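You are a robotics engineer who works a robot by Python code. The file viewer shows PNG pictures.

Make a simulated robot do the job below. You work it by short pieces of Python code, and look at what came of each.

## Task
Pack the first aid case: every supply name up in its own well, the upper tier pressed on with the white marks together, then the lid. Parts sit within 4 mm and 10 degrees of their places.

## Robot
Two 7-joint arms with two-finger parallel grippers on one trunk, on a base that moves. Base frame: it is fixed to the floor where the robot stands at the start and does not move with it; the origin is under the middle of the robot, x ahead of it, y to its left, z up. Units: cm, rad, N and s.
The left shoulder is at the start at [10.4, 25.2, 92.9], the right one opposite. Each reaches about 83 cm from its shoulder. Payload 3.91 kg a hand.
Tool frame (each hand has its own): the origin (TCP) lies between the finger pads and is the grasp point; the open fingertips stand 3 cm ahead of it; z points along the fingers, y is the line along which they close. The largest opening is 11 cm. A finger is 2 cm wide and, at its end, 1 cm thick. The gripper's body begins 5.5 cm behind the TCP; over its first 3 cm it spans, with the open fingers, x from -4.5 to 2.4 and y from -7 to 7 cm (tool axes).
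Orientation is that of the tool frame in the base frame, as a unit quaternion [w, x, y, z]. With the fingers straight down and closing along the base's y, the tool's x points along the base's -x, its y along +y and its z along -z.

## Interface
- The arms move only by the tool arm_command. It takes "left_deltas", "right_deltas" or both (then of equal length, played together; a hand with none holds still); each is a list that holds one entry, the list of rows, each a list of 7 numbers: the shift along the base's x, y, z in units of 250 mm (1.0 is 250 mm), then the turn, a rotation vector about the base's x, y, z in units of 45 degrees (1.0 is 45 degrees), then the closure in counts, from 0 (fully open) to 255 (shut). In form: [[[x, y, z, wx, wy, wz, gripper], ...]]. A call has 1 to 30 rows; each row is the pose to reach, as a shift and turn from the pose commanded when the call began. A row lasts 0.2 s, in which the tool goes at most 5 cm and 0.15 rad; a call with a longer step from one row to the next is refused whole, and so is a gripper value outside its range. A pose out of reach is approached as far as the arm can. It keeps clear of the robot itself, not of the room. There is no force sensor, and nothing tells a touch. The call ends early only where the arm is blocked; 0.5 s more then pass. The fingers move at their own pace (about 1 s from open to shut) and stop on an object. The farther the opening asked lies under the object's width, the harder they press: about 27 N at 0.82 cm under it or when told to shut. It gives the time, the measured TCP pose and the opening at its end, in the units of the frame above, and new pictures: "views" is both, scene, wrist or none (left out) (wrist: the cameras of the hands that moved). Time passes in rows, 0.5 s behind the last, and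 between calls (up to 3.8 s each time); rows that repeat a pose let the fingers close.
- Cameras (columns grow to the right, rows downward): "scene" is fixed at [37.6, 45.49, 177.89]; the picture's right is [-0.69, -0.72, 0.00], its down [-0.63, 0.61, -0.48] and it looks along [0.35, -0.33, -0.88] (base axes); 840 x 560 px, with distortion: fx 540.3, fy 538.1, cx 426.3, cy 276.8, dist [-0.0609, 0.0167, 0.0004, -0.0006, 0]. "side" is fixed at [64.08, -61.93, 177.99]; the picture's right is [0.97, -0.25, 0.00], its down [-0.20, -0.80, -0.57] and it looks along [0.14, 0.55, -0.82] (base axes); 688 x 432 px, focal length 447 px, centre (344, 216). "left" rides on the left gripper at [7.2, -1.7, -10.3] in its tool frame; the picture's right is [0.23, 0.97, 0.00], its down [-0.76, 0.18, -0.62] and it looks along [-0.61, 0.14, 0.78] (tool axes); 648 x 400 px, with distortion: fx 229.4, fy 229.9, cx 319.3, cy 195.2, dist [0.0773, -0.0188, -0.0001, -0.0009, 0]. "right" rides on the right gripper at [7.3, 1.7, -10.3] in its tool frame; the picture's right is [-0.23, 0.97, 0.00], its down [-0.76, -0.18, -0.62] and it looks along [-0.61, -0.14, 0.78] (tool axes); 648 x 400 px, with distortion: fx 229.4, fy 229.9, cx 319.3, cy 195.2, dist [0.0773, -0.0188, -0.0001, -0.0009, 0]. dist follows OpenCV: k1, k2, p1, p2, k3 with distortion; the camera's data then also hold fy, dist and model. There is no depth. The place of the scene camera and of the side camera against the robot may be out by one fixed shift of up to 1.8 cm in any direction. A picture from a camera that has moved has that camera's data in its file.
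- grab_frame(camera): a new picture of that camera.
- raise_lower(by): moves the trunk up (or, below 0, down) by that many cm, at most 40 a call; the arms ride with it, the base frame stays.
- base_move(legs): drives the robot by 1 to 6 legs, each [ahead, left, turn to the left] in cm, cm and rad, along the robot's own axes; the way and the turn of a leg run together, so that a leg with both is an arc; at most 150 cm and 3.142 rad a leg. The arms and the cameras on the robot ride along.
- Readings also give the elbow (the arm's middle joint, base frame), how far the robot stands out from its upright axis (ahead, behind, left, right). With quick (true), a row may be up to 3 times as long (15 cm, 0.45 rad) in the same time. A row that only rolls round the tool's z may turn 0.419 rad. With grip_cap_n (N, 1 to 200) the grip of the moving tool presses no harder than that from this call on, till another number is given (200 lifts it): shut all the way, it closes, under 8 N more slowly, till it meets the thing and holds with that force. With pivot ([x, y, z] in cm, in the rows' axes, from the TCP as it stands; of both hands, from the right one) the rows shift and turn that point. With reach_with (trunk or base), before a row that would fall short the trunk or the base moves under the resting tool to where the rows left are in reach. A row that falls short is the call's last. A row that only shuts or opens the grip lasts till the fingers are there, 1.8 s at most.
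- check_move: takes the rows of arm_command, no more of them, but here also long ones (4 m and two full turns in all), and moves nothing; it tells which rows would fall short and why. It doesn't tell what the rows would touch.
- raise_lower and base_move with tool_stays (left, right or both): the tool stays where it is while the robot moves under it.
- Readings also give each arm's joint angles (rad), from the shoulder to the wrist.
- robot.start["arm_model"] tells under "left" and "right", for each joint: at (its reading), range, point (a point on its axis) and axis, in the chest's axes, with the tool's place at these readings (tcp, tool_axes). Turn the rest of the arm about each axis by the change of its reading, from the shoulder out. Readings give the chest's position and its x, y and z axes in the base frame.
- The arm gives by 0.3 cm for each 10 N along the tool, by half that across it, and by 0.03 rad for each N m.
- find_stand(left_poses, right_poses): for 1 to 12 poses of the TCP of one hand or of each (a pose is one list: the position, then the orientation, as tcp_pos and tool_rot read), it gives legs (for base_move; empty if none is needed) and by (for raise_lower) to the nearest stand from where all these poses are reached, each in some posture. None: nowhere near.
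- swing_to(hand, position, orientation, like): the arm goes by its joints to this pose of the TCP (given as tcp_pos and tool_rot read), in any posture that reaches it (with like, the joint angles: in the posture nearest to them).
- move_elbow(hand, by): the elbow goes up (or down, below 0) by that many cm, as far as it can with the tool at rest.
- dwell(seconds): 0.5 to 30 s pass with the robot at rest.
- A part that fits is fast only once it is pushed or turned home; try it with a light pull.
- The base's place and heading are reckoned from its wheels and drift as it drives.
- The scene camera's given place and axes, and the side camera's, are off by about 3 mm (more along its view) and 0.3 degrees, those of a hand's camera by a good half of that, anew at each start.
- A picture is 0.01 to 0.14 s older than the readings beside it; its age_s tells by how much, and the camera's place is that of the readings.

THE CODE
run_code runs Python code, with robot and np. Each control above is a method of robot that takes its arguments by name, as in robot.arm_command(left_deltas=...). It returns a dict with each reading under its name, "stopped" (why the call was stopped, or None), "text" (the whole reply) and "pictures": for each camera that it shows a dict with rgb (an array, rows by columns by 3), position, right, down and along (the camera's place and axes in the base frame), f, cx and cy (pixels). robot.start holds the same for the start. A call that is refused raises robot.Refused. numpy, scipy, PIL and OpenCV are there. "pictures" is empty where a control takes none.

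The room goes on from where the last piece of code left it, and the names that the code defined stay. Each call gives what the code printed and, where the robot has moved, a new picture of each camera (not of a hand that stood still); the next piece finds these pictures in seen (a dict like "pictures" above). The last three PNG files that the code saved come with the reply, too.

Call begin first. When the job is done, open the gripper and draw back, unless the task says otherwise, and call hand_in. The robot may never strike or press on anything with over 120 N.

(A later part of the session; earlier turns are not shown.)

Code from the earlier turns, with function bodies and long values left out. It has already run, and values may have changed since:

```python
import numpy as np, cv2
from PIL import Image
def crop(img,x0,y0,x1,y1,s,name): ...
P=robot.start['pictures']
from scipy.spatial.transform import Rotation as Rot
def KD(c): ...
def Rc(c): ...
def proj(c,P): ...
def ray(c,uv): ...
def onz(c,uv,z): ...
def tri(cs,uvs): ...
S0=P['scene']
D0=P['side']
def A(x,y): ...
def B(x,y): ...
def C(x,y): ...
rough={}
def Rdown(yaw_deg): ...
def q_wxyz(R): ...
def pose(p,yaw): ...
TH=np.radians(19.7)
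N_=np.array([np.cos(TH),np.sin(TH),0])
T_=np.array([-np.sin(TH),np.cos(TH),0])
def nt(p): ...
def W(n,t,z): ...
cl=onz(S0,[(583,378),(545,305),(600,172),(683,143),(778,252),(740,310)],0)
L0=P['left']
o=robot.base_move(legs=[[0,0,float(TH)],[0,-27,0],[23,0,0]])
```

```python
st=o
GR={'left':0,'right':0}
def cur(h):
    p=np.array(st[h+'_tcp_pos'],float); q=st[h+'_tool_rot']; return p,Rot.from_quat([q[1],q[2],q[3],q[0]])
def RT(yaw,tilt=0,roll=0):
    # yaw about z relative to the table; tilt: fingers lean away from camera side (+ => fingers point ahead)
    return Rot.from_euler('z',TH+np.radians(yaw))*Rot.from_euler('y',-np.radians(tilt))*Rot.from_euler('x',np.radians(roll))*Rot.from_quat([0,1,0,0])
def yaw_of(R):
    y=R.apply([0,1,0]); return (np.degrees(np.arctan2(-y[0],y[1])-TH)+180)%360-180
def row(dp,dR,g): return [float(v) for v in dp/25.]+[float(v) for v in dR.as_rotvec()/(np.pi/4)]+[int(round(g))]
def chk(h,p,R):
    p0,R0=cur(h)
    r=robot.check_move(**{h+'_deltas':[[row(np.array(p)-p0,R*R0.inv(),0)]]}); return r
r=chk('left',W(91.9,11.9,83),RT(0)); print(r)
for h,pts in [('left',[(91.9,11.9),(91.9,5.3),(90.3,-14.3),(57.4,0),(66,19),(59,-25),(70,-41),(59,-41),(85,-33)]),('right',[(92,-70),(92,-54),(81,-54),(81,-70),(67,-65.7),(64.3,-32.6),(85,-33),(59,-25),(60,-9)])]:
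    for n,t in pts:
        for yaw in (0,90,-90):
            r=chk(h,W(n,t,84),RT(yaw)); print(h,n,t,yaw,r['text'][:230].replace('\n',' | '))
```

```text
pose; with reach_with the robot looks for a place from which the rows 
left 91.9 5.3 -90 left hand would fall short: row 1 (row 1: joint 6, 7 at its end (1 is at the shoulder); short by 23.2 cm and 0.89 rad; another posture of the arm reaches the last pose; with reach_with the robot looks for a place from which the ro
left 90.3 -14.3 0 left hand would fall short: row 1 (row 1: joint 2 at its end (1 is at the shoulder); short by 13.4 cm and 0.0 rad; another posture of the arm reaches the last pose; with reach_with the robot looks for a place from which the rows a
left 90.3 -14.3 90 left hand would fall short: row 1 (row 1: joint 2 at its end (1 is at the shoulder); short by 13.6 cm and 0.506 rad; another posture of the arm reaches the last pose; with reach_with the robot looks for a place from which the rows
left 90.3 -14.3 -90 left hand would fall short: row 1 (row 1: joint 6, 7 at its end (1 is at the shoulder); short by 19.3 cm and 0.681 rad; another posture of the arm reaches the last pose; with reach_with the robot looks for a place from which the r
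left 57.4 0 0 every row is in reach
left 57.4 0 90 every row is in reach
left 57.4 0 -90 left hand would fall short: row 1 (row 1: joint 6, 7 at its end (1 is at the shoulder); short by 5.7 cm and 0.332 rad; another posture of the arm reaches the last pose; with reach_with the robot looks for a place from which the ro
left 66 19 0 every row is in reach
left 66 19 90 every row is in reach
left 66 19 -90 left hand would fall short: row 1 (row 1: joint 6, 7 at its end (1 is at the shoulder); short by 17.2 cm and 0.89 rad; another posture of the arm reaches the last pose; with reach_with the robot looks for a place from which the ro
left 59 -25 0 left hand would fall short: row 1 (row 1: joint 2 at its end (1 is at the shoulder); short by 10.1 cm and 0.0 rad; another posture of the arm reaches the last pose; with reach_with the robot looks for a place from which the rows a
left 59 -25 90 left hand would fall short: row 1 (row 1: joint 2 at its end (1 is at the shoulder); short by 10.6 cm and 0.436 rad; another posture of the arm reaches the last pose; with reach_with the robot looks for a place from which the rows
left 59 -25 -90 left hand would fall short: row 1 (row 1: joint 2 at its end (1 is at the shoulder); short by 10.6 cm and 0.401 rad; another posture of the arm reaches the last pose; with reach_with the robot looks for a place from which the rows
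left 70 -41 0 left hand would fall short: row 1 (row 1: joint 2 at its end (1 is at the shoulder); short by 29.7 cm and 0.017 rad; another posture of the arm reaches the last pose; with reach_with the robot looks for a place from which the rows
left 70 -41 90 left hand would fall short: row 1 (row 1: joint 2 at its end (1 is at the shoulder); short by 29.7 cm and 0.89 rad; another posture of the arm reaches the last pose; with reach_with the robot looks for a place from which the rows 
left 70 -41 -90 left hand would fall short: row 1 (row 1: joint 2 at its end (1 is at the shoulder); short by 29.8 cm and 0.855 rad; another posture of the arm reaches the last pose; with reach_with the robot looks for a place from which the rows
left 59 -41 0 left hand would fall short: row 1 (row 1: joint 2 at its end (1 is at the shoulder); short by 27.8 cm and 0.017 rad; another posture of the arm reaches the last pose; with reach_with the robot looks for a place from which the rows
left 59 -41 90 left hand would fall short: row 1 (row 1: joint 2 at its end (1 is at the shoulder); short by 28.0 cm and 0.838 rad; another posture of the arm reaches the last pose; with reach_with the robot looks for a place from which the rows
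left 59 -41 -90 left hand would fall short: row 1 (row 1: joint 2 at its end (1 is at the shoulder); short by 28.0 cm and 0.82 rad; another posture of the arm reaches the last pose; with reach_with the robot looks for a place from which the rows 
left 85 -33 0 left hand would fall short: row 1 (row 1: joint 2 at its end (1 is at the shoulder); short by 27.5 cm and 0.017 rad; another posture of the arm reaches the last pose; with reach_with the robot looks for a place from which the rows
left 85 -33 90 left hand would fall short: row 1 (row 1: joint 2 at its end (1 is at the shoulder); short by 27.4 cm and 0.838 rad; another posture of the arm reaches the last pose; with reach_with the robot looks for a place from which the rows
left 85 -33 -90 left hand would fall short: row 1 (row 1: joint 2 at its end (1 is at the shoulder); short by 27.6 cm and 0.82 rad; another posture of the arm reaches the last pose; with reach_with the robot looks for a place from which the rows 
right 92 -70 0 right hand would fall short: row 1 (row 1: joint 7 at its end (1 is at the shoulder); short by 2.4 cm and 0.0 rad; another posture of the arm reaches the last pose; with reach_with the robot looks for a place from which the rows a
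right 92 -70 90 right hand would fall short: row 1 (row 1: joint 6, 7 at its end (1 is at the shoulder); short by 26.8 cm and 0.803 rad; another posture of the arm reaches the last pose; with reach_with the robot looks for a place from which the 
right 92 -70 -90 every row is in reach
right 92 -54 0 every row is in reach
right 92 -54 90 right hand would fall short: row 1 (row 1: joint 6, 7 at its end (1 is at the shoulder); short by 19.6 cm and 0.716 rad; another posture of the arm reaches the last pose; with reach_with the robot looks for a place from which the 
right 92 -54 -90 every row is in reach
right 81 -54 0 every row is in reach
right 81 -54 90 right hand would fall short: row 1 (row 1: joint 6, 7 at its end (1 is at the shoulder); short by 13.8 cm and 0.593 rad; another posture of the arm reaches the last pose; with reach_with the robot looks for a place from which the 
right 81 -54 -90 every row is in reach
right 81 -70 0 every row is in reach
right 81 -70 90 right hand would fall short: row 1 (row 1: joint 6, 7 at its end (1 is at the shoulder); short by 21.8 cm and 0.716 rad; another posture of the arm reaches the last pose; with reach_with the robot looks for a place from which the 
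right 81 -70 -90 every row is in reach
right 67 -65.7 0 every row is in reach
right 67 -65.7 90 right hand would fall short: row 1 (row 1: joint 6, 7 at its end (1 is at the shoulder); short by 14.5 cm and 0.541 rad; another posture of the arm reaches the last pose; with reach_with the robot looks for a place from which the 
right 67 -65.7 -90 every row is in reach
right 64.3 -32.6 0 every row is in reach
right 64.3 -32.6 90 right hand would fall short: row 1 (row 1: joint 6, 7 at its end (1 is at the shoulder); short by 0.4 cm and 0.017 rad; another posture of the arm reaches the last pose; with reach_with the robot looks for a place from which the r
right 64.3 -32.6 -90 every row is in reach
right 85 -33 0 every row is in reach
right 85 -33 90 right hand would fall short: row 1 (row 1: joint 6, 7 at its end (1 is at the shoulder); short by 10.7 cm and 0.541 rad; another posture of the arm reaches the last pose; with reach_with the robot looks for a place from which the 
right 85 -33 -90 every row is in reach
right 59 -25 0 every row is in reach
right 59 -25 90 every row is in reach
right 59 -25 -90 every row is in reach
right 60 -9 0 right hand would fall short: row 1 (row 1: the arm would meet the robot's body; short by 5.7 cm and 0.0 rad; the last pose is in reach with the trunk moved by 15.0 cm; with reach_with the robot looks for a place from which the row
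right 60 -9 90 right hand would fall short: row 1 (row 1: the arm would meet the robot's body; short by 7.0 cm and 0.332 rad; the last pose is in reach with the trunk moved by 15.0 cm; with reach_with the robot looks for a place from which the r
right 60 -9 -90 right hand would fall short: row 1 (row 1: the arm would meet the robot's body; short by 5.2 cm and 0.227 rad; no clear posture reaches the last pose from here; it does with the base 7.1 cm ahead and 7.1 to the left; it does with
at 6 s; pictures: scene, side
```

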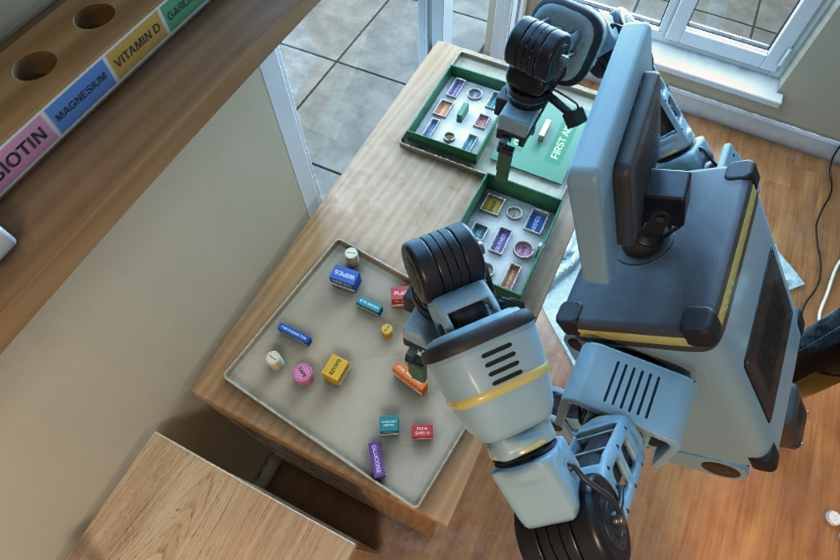

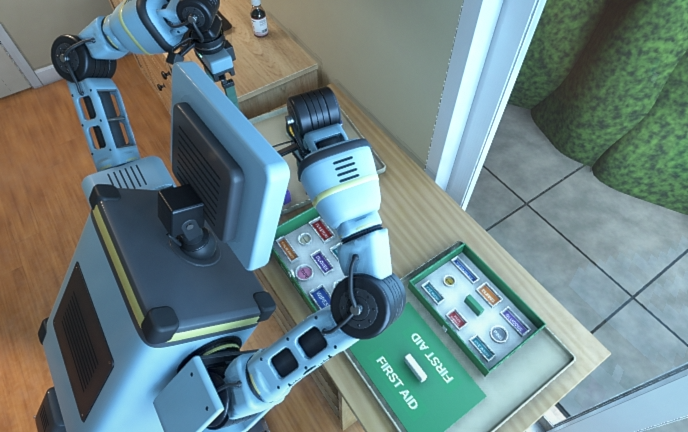

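```python
AM=robot.start['arm_model']
def chest():
    return np.array(st['chest position'],float), np.array(st['chest axes'],float).T
def fk(h,q,ch=None):
    m=AM[h]; R=np.eye(3); t=np.zeros(3); pts=[]; axs=[]
    for i in range(7):
        a=np.array(m['axis'][i]); a=a/np.linalg.norm(a); p=np.array(m['point'][i])
        pts.append(R@p+t); axs.append(R@a)
        Ri=Rot.from_rotvec(a*(q[i]-m['at'][i])).as_matrix()
        t=R@(p-Ri@p)+t; R=R@Ri
    cp,cR=ch if ch is not None else chest()
    P_=cR@(R@np.array(m['tcp'])+t)+cp; RR=cR@R@np.array(m['tool_axes']).T
    return P_,RR,np.array(pts)@cR.T+cp,np.array(axs)@cR.T
for h in ('left','right'):
    p,R,pts,_=fk(h,st[h+'_joint angles']); print(p,st[h+'_tcp_pos'],pts[3],st[h+'_elbow'],(Rot.from_matrix(R)*cur(h)[1].inv()).magnitude())
def ik(h,p,R,q0,ch=None,it=60,center=0.3):
    q=np.array(q0,float); rg=np.array(AM[h]['range']); mid=rg.mean(1); half=(rg[:,1]-rg[:,0])/2
    for k in range(it):
        P_,RR,pts,axs=fk(h,q,ch)
        e=np.r_[(p-P_)/30,(R*Rot.from_matrix(RR).inv()).as_rotvec()]
        J=np.r_[np.cross(axs,P_-pts).T/30,axs.T]
        Jp=J.T@np.linalg.inv(J@J.T+1e-3*np.eye(6))
        g=-((q-mid)/half)**5*center*(k<it-8)
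        dq=Jp@e+(np.eye(7)-np.linalg.pinv(J)@J)@g
        m=np.abs(dq).max(); 
        if m>0.4: dq*=0.4/m
        q=np.clip(q+dq,rg[:,0],rg[:,1])
    P_,RR,pts,axs=fk(h,q,ch)
    err=np.linalg.norm(p-P_)+30*(R*Rot.from_matrix(RR).inv()).magnitude()
    return q,err,np.minimum(q-rg[:,0],rg[:,1]-q).min(),pts[3]
rng=np.random.default_rng(0)
def allik(h,p,R,n=14,ch=None):
    rg=np.array(AM[h]['range']); out=[]
    for i in range(n):
        q,e,m,el=ik(h,p,R,rng.uniform(rg[:,0],rg[:,1]),ch)
        if e<0.3 and not any(np.abs(q-o[0]).max()<0.4 for o in out): out.append((q,m,el))
    return sorted(out,key=lambda o:-o[1])
for h,n,t,yaw in [('left',91,12,0),('left',70,0,0),('left',70,0,90),('left',70,0,180),('left',60,-25,0),('left',70,-41,0),('left',70,-41,-90),('left',70,-41,90),('right',92,-70,0),('right',81,-54,0),('right',64,-33,0)]:
    print(h,n,t,yaw)
    for q,m,el in allik(h,W(n,t,86),RT(yaw)): print('   ',q,round(m,2),nt(el)[0])
```

```text
[ 56.51  25.58 109.82] [56.55, 25.53, 109.97] [ 29.28  33.23 116.43] [29.24, 32.93, 116.53] 0.0028172921256643386
[ 71.94  -8.31 109.1 ] [71.95, -8.32, 109.09] [ 73.88 -35.38 113.44] [74.07, -35.43, 113.37] 0.0023945132183207634
left 91 12 0
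    [ 2.44 -0.16  1.5   0.85 -1.64 -1.76 -0.68] 0.24 [65.71 -4.63 98.95]
    [ 2.48  0.65 -1.59  0.85 -1.51  1.77 -2.92] 0.08 [60.98 15.71 98.85]
    [-0.52  2.52  1.18  0.85  1.9  -1.64  0.2 ] 0.05 [ 60.45  15.2  101.94]
    [-0.51  2.52  1.18  0.85 -1.24  1.64 -2.95] 0.05 [ 60.45  15.19 101.96]
left 70 0 0
    [-0.09  2.21  0.99  2.03  2.   -1.46  0.95] 0.36 [ 50.02  23.44 107.08]
    [-0.07  2.22  0.96  2.03 -1.13  1.45 -2.2 ] 0.35 [ 49.89  23.27 107.53]
    [ 2.46  1.01 -1.43  2.03 -1.33  1.8  -2.07] 0.21 [53.2  24.71 97.28]
    [ 2.45  1.01 -1.42  2.03  1.81 -1.81  1.07] 0.2 [53.24 24.7  97.15]
left 70 0 90
    [-0.    2.25  0.87  2.03 -1.1   1.4  -0.65] 0.32 [ 49.45  22.68 108.96]
    [ 0.03  2.27  0.82  2.03  2.07 -1.37  2.48] 0.3 [ 49.17  22.26 109.83]
    [ 2.5   1.01 -1.47  2.03  1.82 -1.78  2.64] 0.23 [53.01 24.75 97.84]
    [ 2.48  1.01 -1.44  2.03 -1.33  1.79 -0.5 ] 0.21 [53.13 24.73 97.48]
left 70 0 180
    [ 2.48  1.01 -1.44  2.03 -1.33  1.79  1.07] 0.21 [53.13 24.73 97.48]
    [ 2.44  1.01 -1.4   2.03  1.8  -1.81 -2.07] 0.19 [53.31 24.68 96.96]
left 60 -25 0
    [ 2.52  0.31 -1.41  2.07  1.9  -1.65  1.81] 0.35 [ 64.54   5.33 101.48]
left 70 -41 0
    [ 2.54 -0.18 -1.53  1.25 -1.31  1.65 -1.68] 0.22 [ 63.77 -10.93 101.87]
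    [ 2.5  -0.18 -1.48  1.25  1.78 -1.69  1.47] 0.22 [ 64.06 -11.01 100.75]
left 70 -41 -90
    [ 2.5  -0.18 -1.48  1.25  1.78 -1.69 -0.1 ] 0.22 [ 64.07 -11.01 100.7 ]
    [ 2.68 -0.18 -1.71  1.25 -1.11  1.51  2.98] 0.02 [ 62.39 -11.09 105.54]
left 70 -41 90
    [ 2.55 -0.18 -1.54  1.25 -1.3   1.64 -0.11] 0.22 [ 63.74 -10.93 101.99]
right 92 -70 0
    [ 2.43  0.48 -1.43  0.44  1.43 -1.8  -0.06] 0.21 [ 62.23 -65.23  98.42]
    [ 2.4   0.07  1.27  0.44 -1.36 -1.82 -0.52] 0.19 [ 64.59 -57.6   98.12]
right 81 -54 0
    [ 2.49  0.75 -1.54  1.52 -1.41  1.76 -2.37] 0.25 [ 57.4  -72.91  98.81]
    [-0.37  2.43  1.16  1.52  1.95 -1.53  0.71] 0.13 [ 55.89 -71.95 105.04]
    [-0.36  2.44  1.15  1.52 -1.18  1.53 -2.43] 0.13 [ 55.84 -71.88 105.25]
right 64 -33 0
    [ 2.52  0.43 -1.46  2.02 -1.26  1.66 -1.54] 0.35 [ 62.22 -63.6  101.33]
    [ 2.5   0.43 -1.44  2.02  1.87 -1.68  1.61] 0.33 [ 62.39 -63.54 100.8 ]
at 6 s; pictures: none, as the robot has not moved
```

```python
YAW={'left':0.,'right':0.}; TILT={'left':0.,'right':0.}
LOG=[]
def upd(r):
    global st
    if 'left_tcp_pos' in r: st=r
    if r.get('stopped'): print('STOPPED',r['stopped'])
    return r
def show(h):
    p,R=cur(h); z=R.apply([0,0,1])
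    print(h,'ntz',nt(p)[0],'yaw %.2f'%yaw_of(R),'zaxis',np.round(np.degrees(nt(z)[0][:2]),2),'w',st[h+'_gripper_width'],'q',st[h+'_joint angles'])
def g2c(w): return int(np.clip(round(255*(1-w/11.)),0,255))
def move(h,n=None,t=None,z=None,yaw=None,tilt=None,w=None,v=3.0,vr=0.13,hold=1,views='none',cap=None,quiet=False,check=True):
    p0,R0=cur(h); c=nt(p0)[0]
    tg=W(c[0] if n is None else n,c[1] if t is None else t,c[2] if z is None else z)
    y0=YAW[h]; t0=TILT[h]; y1=y0 if yaw is None else yaw; t1=t0 if tilt is None else tilt
    if w is not None: GR[h]=g2c(w)
    dist=np.linalg.norm(tg-p0); ang=np.radians(np.hypot(y1-y0,t1-t0))
    k=int(max(1,np.ceil(max(dist/v,ang/vr)*1.25)))
    u=np.arange(1,k+1)/k
    # trapezoid ramp
    a=0.2; s=np.where(u<a,u*u/(2*a*(1-a)),np.where(u>1-a,1-(1-u)**2/(2*a*(1-a)),(u-a/2)/(1-a)))
    E=(R0*RT(y0,t0).inv()).as_rotvec()
    poses=[(p0+(tg-p0)*si,Rot.from_rotvec(E*(1-si))*RT(y0+(y1-y0)*si,t0+(t1-t0)*si)) for si in s]
    ss=list(s)+[1.]*hold
    poses+= [poses[-1]]*hold
    pb,Rb=p0,R0; i=0; r=None
    while i<len(poses):
        ch=poses[i:i+22] if len(poses)-i>26 else poses[i:]
        while (ch[-1][1]*Rb.inv()).magnitude()>2.9 or np.radians(abs(y1-y0))*(ss[i+len(ch)-1]-(ss[i-1] if i else 0))>2.9: ch=ch[:-1]
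        rows=[row(p-pb,R*Rb.inv(),GR[h]) for p,R in ch]
        if check and (dist>3 or ang>0.1):
            cm=robot.check_move(**{h+'_deltas':[rows]})
            if 'every row is in reach' not in cm['text']:
                si=ss[i-1] if i else 0; YAW[h]=y0+(y1-y0)*si; TILT[h]=t0+(t1-t0)*si
                raise RuntimeError('check: '+cm['text'][:400])
        i+=len(ch)
        kw={h+'_deltas':[rows]}
        if i>=len(poses) and views!='none': kw['views']=views
        if cap is not None: kw['grip_cap_n']=cap
        r=upd(robot.arm_command(**kw)); pb,Rb=ch[-1]
        e=np.linalg.norm(cur(h)[0]-pb); ea=(cur(h)[1]*Rb.inv()).magnitude()
        if r.get('stopped') or e>1.0 or ea>0.06:
            yn=y0+(y1-y0)*ss[i-1]; YAW[h]=yn+(yaw_of(cur(h)[1])-yn+180)%360-180; TILT[h]=t0+(t1-t0)*ss[i-1]
            show(h); raise RuntimeError('move fell short %.2f %.3f '%(e,ea)+r['text'][:300])
    YAW[h]=y1; TILT[h]=t1
    if not quiet: show(h)
    return r
move('right',76,-58,104,yaw=-20)
q,e,m,el=ik('left',W(68,0,105),RT(20),[2.46,1.01,-1.43,2.03,-1.33,1.8,-1.8]); print(q,e,m,nt(el))
r=upd(robot.swing_to(hand='left',position=[float(x) for x in W(68,0,105)],orientation=q_wxyz(RT(20)),like=[float(x) for x in q])); YAW['left']=20; print(r['text'])
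```

```text
right ntz [ 75.92 -58.05 104.09] yaw -19.93 zaxis [ 0.03 -0.25] w 11.01 q [2.916, 0.745, -1.663, 1.361, -1.157, 2.011, -2.126]
[ 2.94  0.86 -1.51  1.7  -1.    2.01 -1.77] 2.031104400037793 0.0 [[ 51.97  21.3  108.46]]
time_s: 9.5
left_tcp_pos: [64.04, 22.93, 104.99]
left_tool_rot: [-0.001, -0.342, 0.94, -0.003]
left_gripper_width: 10.99
left_joint angles: [0.361, 2.435, 0.822, 1.695, -0.721, 1.71, -2.079]
left_elbow: [35.53, 32.17, 117.78]
right_tcp_pos: [90.99, -29.01, 104.11]
right_tool_rot: [0.002, 0.001, 1.0, -0.003]
right_gripper_width: 11.01
right_joint angles: [2.922, 0.744, -1.662, 1.36, -1.155, 2.014, -2.124]
right_elbow: [74.27, -50.75, 108.75]
trunk travel left (down, up): [-18.9, 32.5]
robot x, y, heading: [29.56, -17.31, 0.326]
stands out: [59.6, 32.4, 53.3, 52.5]
chest position: [38.15, -14.67, 94.26]
chest axes: [[0.73, 0.2464, -0.6375], [-0.32, 0.9474, -0.0001], [0.6039, 0.204, 0.7705]]
at 10 s; pictures: scene, right, left, side
```

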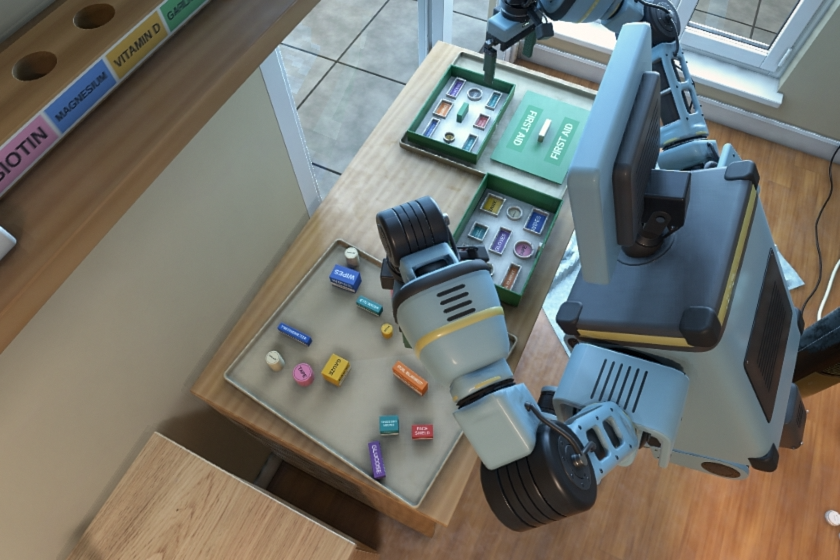

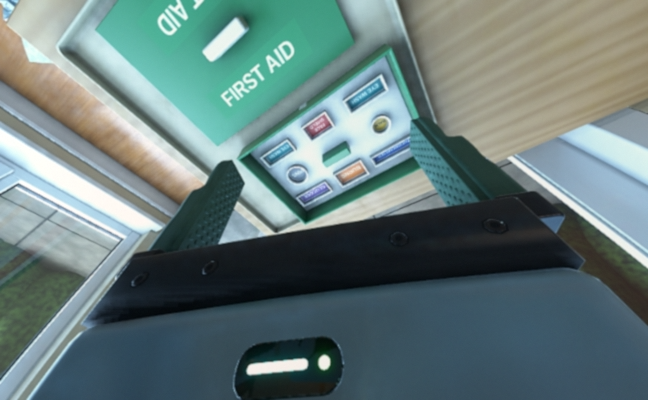

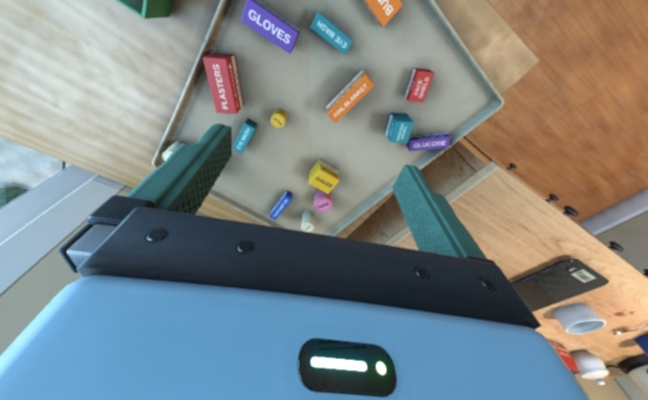

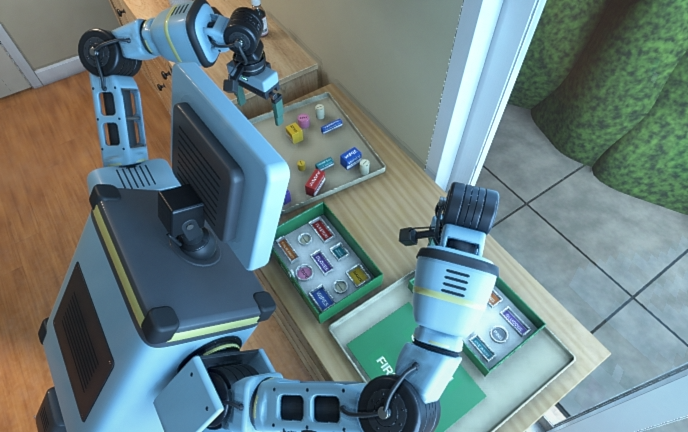

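```python
ch0=chest()
r=upd(robot.raise_lower(by=8)); print(r['text'])
ch1=chest(); print(nt(ch0[0]),nt(ch1[0]))
for h,n,t,z,yaw in [('left',91,12,84,20),('left',91,12,94,20),('left',68,-5,105,20),('left',60,-25,86,90),('left',70,-41,86,90),('left',70,-41,95,90),('left',57,0,84,90),('right',92,-70,84,-90),('right',92,-70,94,-90),('right',81,-54,94,-90),('right',64,-33,98,-90)]:
    for ch in (ch0,ch1):
        q,e,m,el=ik(h,W(n,t,z),RT(yaw),[2.5,0.6,-1.45,1.7,-1.3,1.7,-1.5],ch); print(h,n,t,z,yaw,q,round(e,2),round(m,2),nt(el)[0])
```

```text
time_s: 11.0
left_tcp_pos: [64.09, 22.9, 112.95]
left_tool_rot: [0.002, -0.34, 0.94, 0.0]
left_gripper_width: 10.99
left_joint angles: [0.248, 2.464, 0.819, 1.637, -0.733, 1.7, -2.11]
left_elbow: [34.75, 31.29, 125.7]
right_tcp_pos: [91.22, -28.92, 111.99]
right_tool_rot: [0.004, 0.003, 1.0, 0.0]
right_gripper_width: 11.01
right_joint angles: [2.82, 0.705, -1.663, 1.281, -1.187, 2.004, -2.175]
right_elbow: [73.03, -50.08, 116.61]
trunk travel left (down, up): [-26.9, 24.5]
robot x, y, heading: [29.56, -17.31, 0.326]
stands out: [59.6, 31.9, 52.5, 51.5]
chest position: [36.38, -15.3, 102.15]
chest axes: [[0.7738, 0.2613, -0.5771], [-0.3199, 0.9475, 0.0], [0.5467, 0.1846, 0.8167]]
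[[ 30.97 -26.67  94.26]] [[ 29.09 -26.67 102.15]]
left 91 12 84 20 [ 2.44  0.67 -1.6   0.88 -1.52  1.73 -2.55] 0.0 0.28 [60.84 16.23 97.99]
left 91 12 84 20 [ 2.23  0.62 -1.6   0.79 -1.54  1.59 -2.6 ] 0.0 0.4 [ 60.28  14.89 102.2 ]
left 91 12 94 20 [ 2.61  0.53 -1.63  0.61 -1.49  1.89 -2.69] 0.0 0.12 [ 61.72  12.08 103.26]
left 91 12 94 20 [ 2.4   0.55 -1.63  0.66 -1.5   1.75 -2.66] 0.0 0.26 [ 60.68  12.89 107.3 ]
left 68 -5 105 20 [ 2.89  0.74 -1.44  1.69 -0.99  2.01 -1.65] 0.96 0.0 [ 54.53  18.37 109.  ]
left 68 -5 105 20 [ 2.65  0.8  -1.45  1.84 -1.12  1.91 -1.64] 0.0 0.1 [ 53.96  20.02 112.62]
left 60 -25 86 90 [ 2.53  0.32 -1.44  2.07 -1.24  1.63  0.23] 0.0 0.37 [ 64.36   5.41 102.11]
left 60 -25 86 90 [ 2.35  0.32 -1.6   2.09 -1.42  1.51  0.21] 0.0 0.42 [ 63.39   5.65 106.32]
left 70 -41 86 90 [ 2.54 -0.18 -1.54  1.25 -1.3   1.64 -0.11] 0.0 0.22 [ 63.72 -10.93 102.05]
left 70 -41 86 90 [ 2.33 -0.18 -1.63  1.24 -1.41  1.54 -0.14] 0.0 0.22 [ 62.91 -10.97 105.54]
left 70 -41 95 90 [ 2.7  -0.22 -1.47  1.07 -1.19  1.77 -0.2 ] 0.0 0.18 [ 61.43 -12.24 106.83]
left 70 -41 95 90 [ 2.5  -0.2  -1.57  1.16 -1.26  1.64 -0.19] 0.0 0.2 [ 61.48 -11.5  110.94]
left 57 0 84 90 [ 2.36  1.21 -1.25  2.5  -1.21  1.79 -0.22] 0.0 0.02 [47.66 28.41 95.38]
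left 57 0 84 90 [ 2.14  1.23 -1.43  2.5  -1.51  1.64 -0.28] 0.0 0.01 [ 45.67  28.61 100.72]
right 92 -70 84 -90 [ 2.43  0.52 -1.6   0.52 -1.54  1.73 -1.59] 0.0 0.28 [ 61.73 -66.38  98.12]
right 92 -70 84 -90 [ 2.23  0.36 -1.66  0.19 -1.49  1.59 -1.76] 0.09 0.15 [ 62.32 -61.3  102.04]
right 92 -70 94 -90 [ 2.59  0.31 -1.61  0.1  -1.6   1.88 -1.81] 1.65 0.07 [ 62.82 -59.76 103.41]
right 92 -70 94 -90 [ 2.38  0.34 -1.6   0.16 -1.58  1.75 -1.77] 1.23 0.12 [ 61.9  -60.69 107.22]
right 81 -54 94 -90 [ 2.65  0.69 -1.57  1.4  -1.31  1.86 -0.84] 0.0 0.14 [ 57.25 -71.23 103.41]
right 81 -54 94 -90 [ 2.45  0.71 -1.62  1.44 -1.39  1.72 -0.85] 0.0 0.29 [ 56.24 -71.74 107.94]
right 64 -33 98 -90 [ 2.72  0.38 -1.34  1.81 -1.05  1.83 -0.04] 0.0 0.18 [ 60.28 -62.18 107.64]
right 64 -33 98 -90 [ 2.54  0.42 -1.47  1.91 -1.18  1.68 -0.05] 0.0 0.32 [ 59.58 -63.2  112.38]
at 11 s; pictures: scene, right, left, side
```

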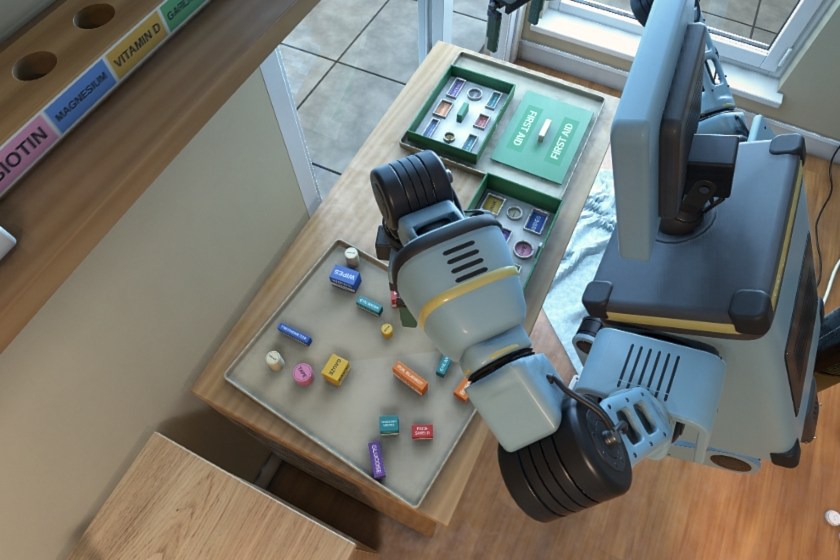

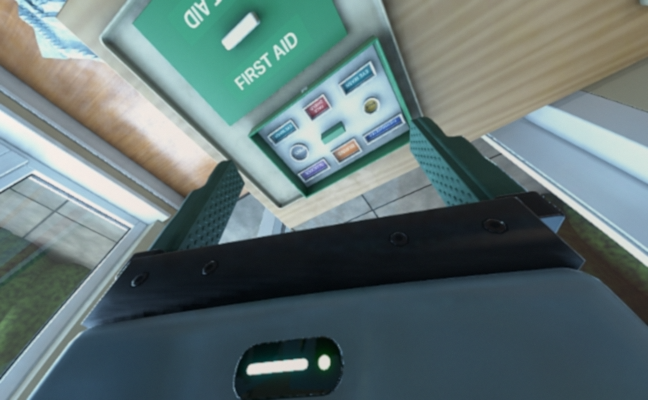

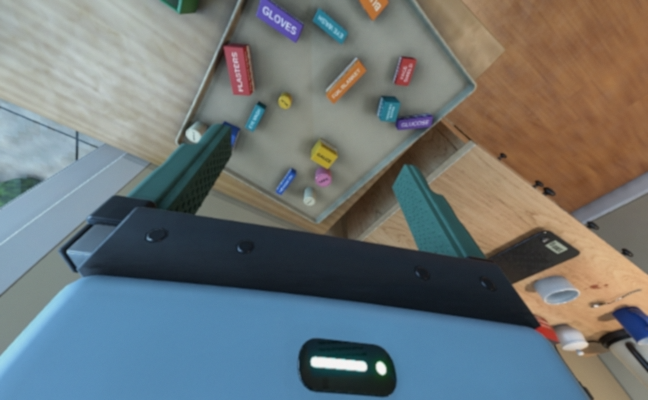

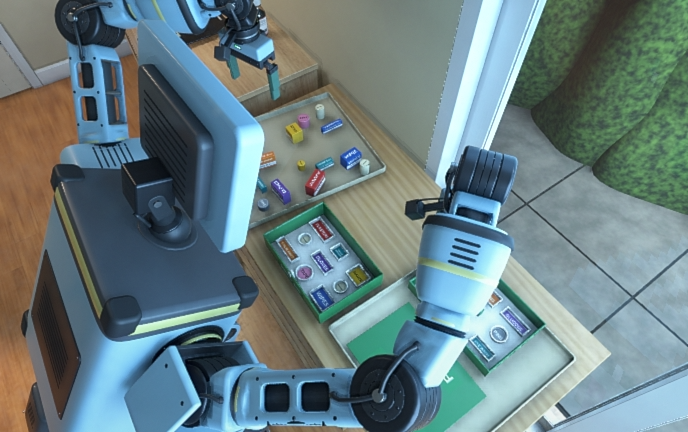

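```python
q,e,m,el=ik('left',W(68,-5,105),RT(20),[2.65,0.8,-1.45,1.84,-1.12,1.91,-1.64]); print(q,e,m,nt(el))
r=upd(robot.swing_to(hand='left',position=[float(x) for x in W(68,-5,105)],orientation=q_wxyz(RT(20)),like=[float(x) for x in q])); YAW['left']=20; print(r['text'])
```

```text
[ 2.65  0.8  -1.45  1.84 -1.12  1.91 -1.64] 1.965207749420858e-14 0.09985419204406676 [[ 53.96  20.02 112.62]]
time_s: 16.7
left_tcp_pos: [65.79, 18.19, 104.93]
left_tool_rot: [0.001, -0.341, 0.94, -0.001]
left_gripper_width: 10.99
left_joint angles: [2.581, 0.798, -1.361, 1.84, -1.145, 1.953, -1.616]
left_elbow: [45.05, 36.81, 111.36]
right_tcp_pos: [91.11, -29.02, 112.17]
right_tool_rot: [0.002, 0.002, 1.0, -0.003]
right_gripper_width: 11.01
right_joint angles: [2.819, 0.7, -1.663, 1.271, -1.189, 2.012, -2.178]
right_elbow: [73.25, -49.47, 117.11]
trunk travel left (down, up): [-26.9, 24.5]
robot x, y, heading: [29.56, -17.31, 0.326]
stands out: [59.7, 31.9, 54.1, 51.3]
chest position: [36.41, -15.36, 102.23]
chest axes: [[0.7742, 0.2615, -0.5764], [-0.3199, 0.9475, 0.0002], [0.5461, 0.1842, 0.8172]]
at 17 s; pictures: scene, left, side
```

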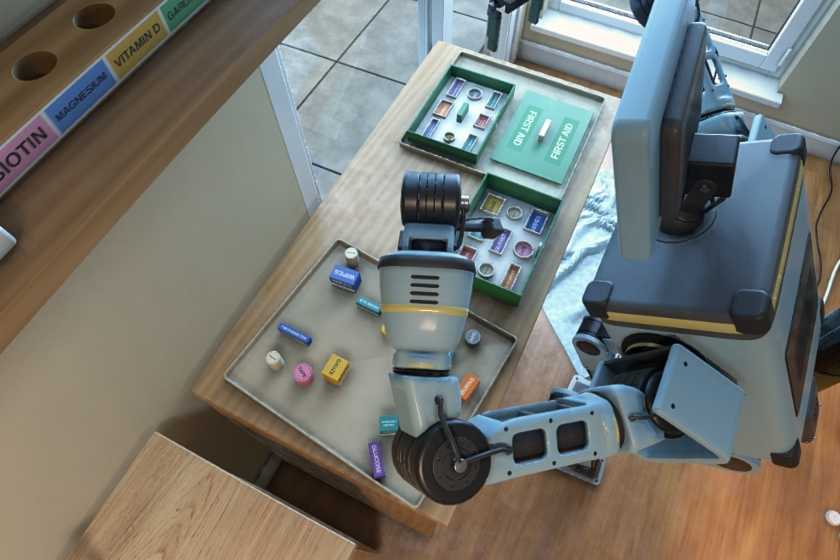

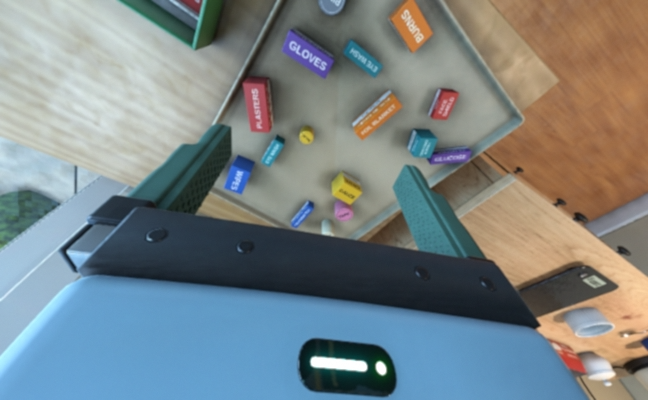

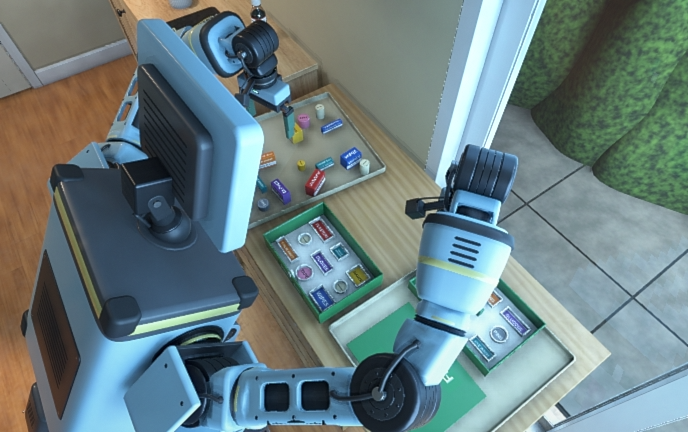

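```python
SN={}
def snap(h,name=None):
    c=dict(robot.grab_frame(camera=h)['pictures'][h]); p,R=cur(h)
    c['tp']=p; c['tR']=R; c['h']=h; c['w']=st[h+'_gripper_width']; c['q']=st[h+'_joint angles']
    c['pos0']=c['position'].copy(); c['R0']=Rc(c)
    if name: SN[name]=c
    return c
def ortho(c,n0,n1,t0,t1,z,s=30,grid=True):
    # picture: up = +n (away from robot), left = +t
    ns=n1-(np.arange(int((n1-n0)*s))+.5)/s; ts=t1-(np.arange(int((t1-t0)*s))+.5)/s
    Tt,Nn=np.meshgrid(ts,ns); Pw=Nn.reshape(-1,1)*N_+Tt.reshape(-1,1)*T_+np.array([0,0,z])
    uv=proj(c,Pw); q=(Pw-c['position'])@Rc(c).T
    uv[(q[:,2]<0.5)|(np.hypot(q[:,0],q[:,1])>1.75*q[:,2])]=-100
    uv=uv.reshape(len(ns),len(ts),2).astype(np.float32)
    im=cv2.remap(c['rgb'],uv[...,0],uv[...,1],cv2.INTER_CUBIC)
    if grid:
        for n in range(int(np.ceil(n0)),int(n1)+1):
            y=int((n1-n)*s); cv2.line(im,(0,y),(8,y),(255,255,0),1)
            if n%2==0: cv2.putText(im,str(n),(9,y+4),0,0.4,(255,255,0),1)
        for t in range(int(np.ceil(t0)),int(np.floor(t1))+1):
            x=int((t1-t)*s); cv2.line(im,(x,0),(x,8),(255,255,0),1)
            if t%2==0: cv2.putText(im,str(t),(x-10,20),0,0.4,(255,255,0),1)
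    return im
def save(im,name): Image.fromarray(im).save(name)
move('left',68,-15,96,yaw=20)
move('left',68,-32.5,93,yaw=0,hold=2); snap('left','c0')
move('left',65,-30,93,yaw=90,hold=2); snap('left','c90')
move('left',62,-32.5,93,yaw=180,hold=2); snap('left','c180')
c=SN['c0']; print(c['tR'].inv().apply(c['position']-c['tp']), c['tR'].inv().apply(Rc(c)))
save(np.vstack([cv2.resize(SN[k]['rgb'][:250],None,fx=1.8,fy=1.8,interpolation=cv2.INTER_CUBIC) for k in ('c0','c90','c180')]),'a.png')
```

```text
left ntz [ 67.9  -15.14  95.99] yaw 19.71 zaxis [-0.11  0.11] w 10.99 q [2.459, 0.592, -1.468, 1.927, -1.265, 1.728, -1.408]
left ntz [ 68.06 -32.39  92.89] yaw -0.00 zaxis [-0.25 -0.07] w 10.99 q [2.388, 0.093, -1.489, 1.58, -1.361, 1.669, -1.616]
left ntz [ 64.94 -30.04  93.17] yaw 90.09 zaxis [-0.07  0.09] w 10.99 q [2.541, 0.175, -1.604, 1.749, -1.223, 1.541, 0.012]
left ntz [ 62.07 -32.32  93.08] yaw 179.88 zaxis [-0.11  0.02] w 10.99 q [2.665, 0.096, -1.724, 1.777, -1.112, 1.386, 1.618]
[  7.3   -1.81 -10.31] [[ 0.23  0.97  0.  ]
 [-0.76  0.18 -0.63]
 [-0.61  0.14  0.78]]
at 28 s; pictures: scene, left, side, a.png
```

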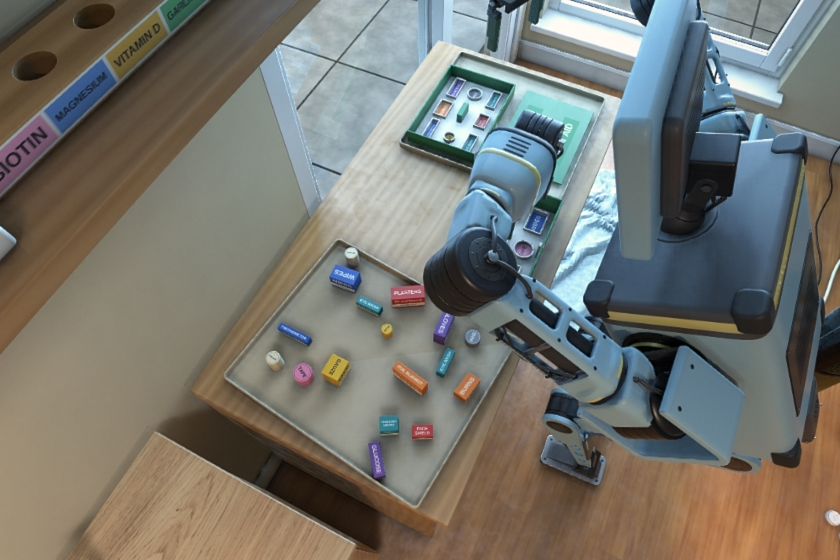

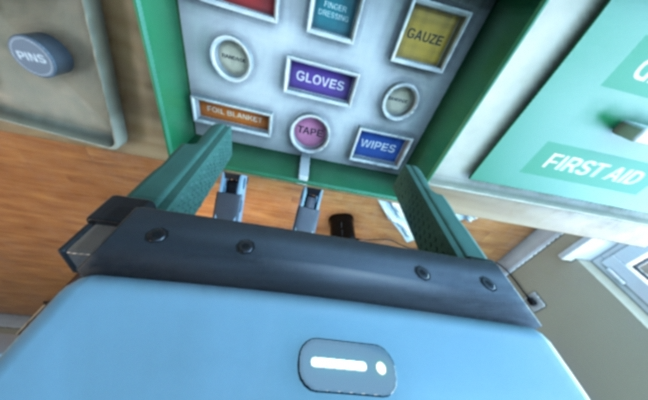

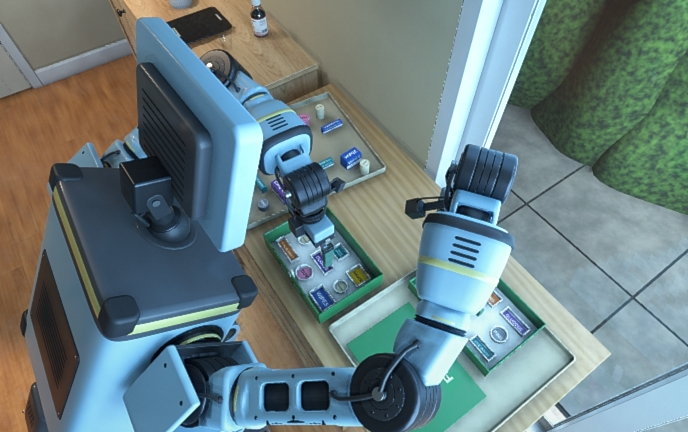

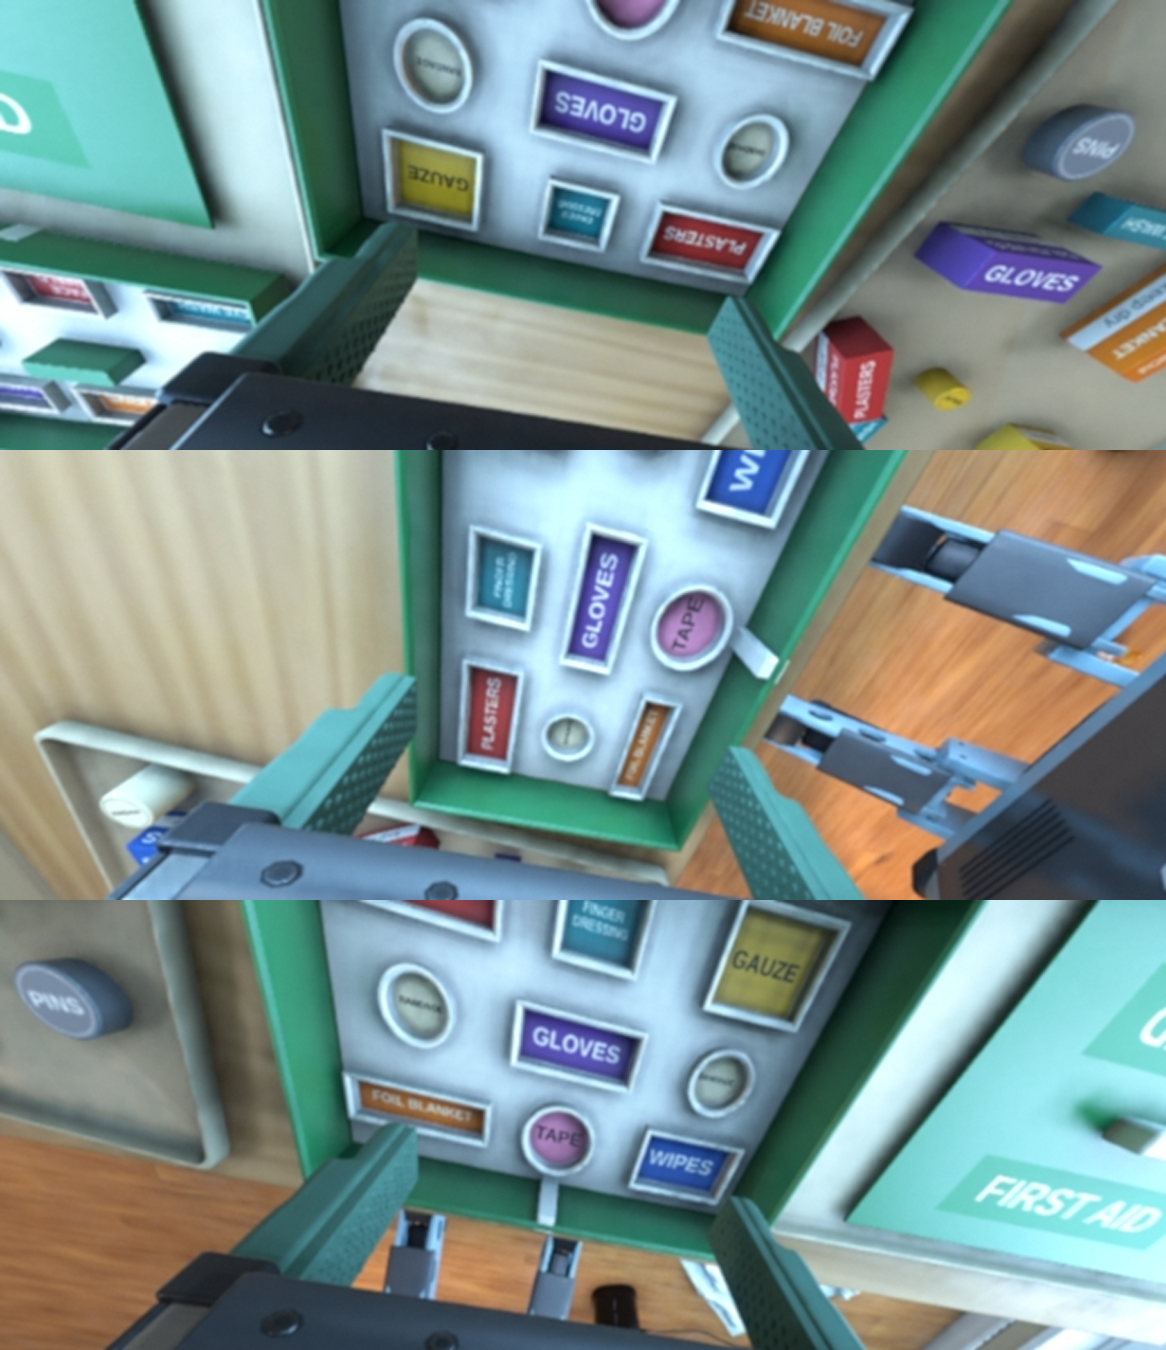

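```python
move('left',66,-32.5,98,yaw=180,hold=2,quiet=True); snap('left','c180h')
move('left',66,-27,90,yaw=180,hold=2,quiet=True); snap('left','c180l')
move('left',65,-38,90,yaw=180,hold=2,quiet=True); snap('left','c180r')
move('left',64,-34,92,yaw=240,hold=2,quiet=True); snap('left','c240')
move('left',65,-37,92,yaw=90,hold=2,quiet=True); snap('left','c90r')
move('left',64.5,-24,90,yaw=90,hold=2,quiet=True); snap('left','c90l')
move('left',63,-32,90,yaw=0,hold=2,quiet=True); snap('left','c0n')
move('left',65,-32,98,yaw=0,hold=2,quiet=True); snap('left','c0h')
for k,c in SN.items():
    Rt=Rot.from_matrix(c['tR'].inv().apply(Rc(c)).T)
    print(k,c['tR'].inv().apply(c['position']-c['tp']), np.round(np.degrees(Rt.as_rotvec()),2), c['age_s'])
ims=[ortho(SN[k],53,76,-47,-18,80,s=20) for k in ('c180h','c0h','c90r','c240')]
save(np.vstack([np.hstack(ims[:2]),np.hstack(ims[2:])]),'a.png')
```

```text
c0 [  7.3   -1.81 -10.31] [-32.59 -25.97  73.75] 0.021
c90 [  7.3   -1.74 -10.18] [-32.47 -25.96  73.72] 0.037
c180 [  7.23  -1.59 -10.12] [-32.5  -25.85  73.64] 0.052
c180h [  7.28  -1.65 -10.3 ] [-32.45 -25.86  73.74] 0.047
c180l [  7.42  -1.79 -10.29] [-32.45 -25.79  73.74] 0.039
c180r [  7.31  -1.77 -10.31] [-32.56 -25.72  73.76] 0.032
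c240 [  7.31  -1.67 -10.18] [-32.6  -25.73  73.91] 0.053
c90r [  7.16  -1.65 -10.19] [-32.6  -25.93  73.77] 0.024
c90l [  7.29  -1.85 -10.27] [-32.51 -25.75  73.75] 0.032
c0n [  7.51  -1.58 -10.27] [-32.32 -25.74  73.68] 0.032
c0h [  7.19  -1.73 -10.3 ] [-32.35 -25.86  73.83] 0.025
at 48 s; pictures: scene, left, side, a.png
```

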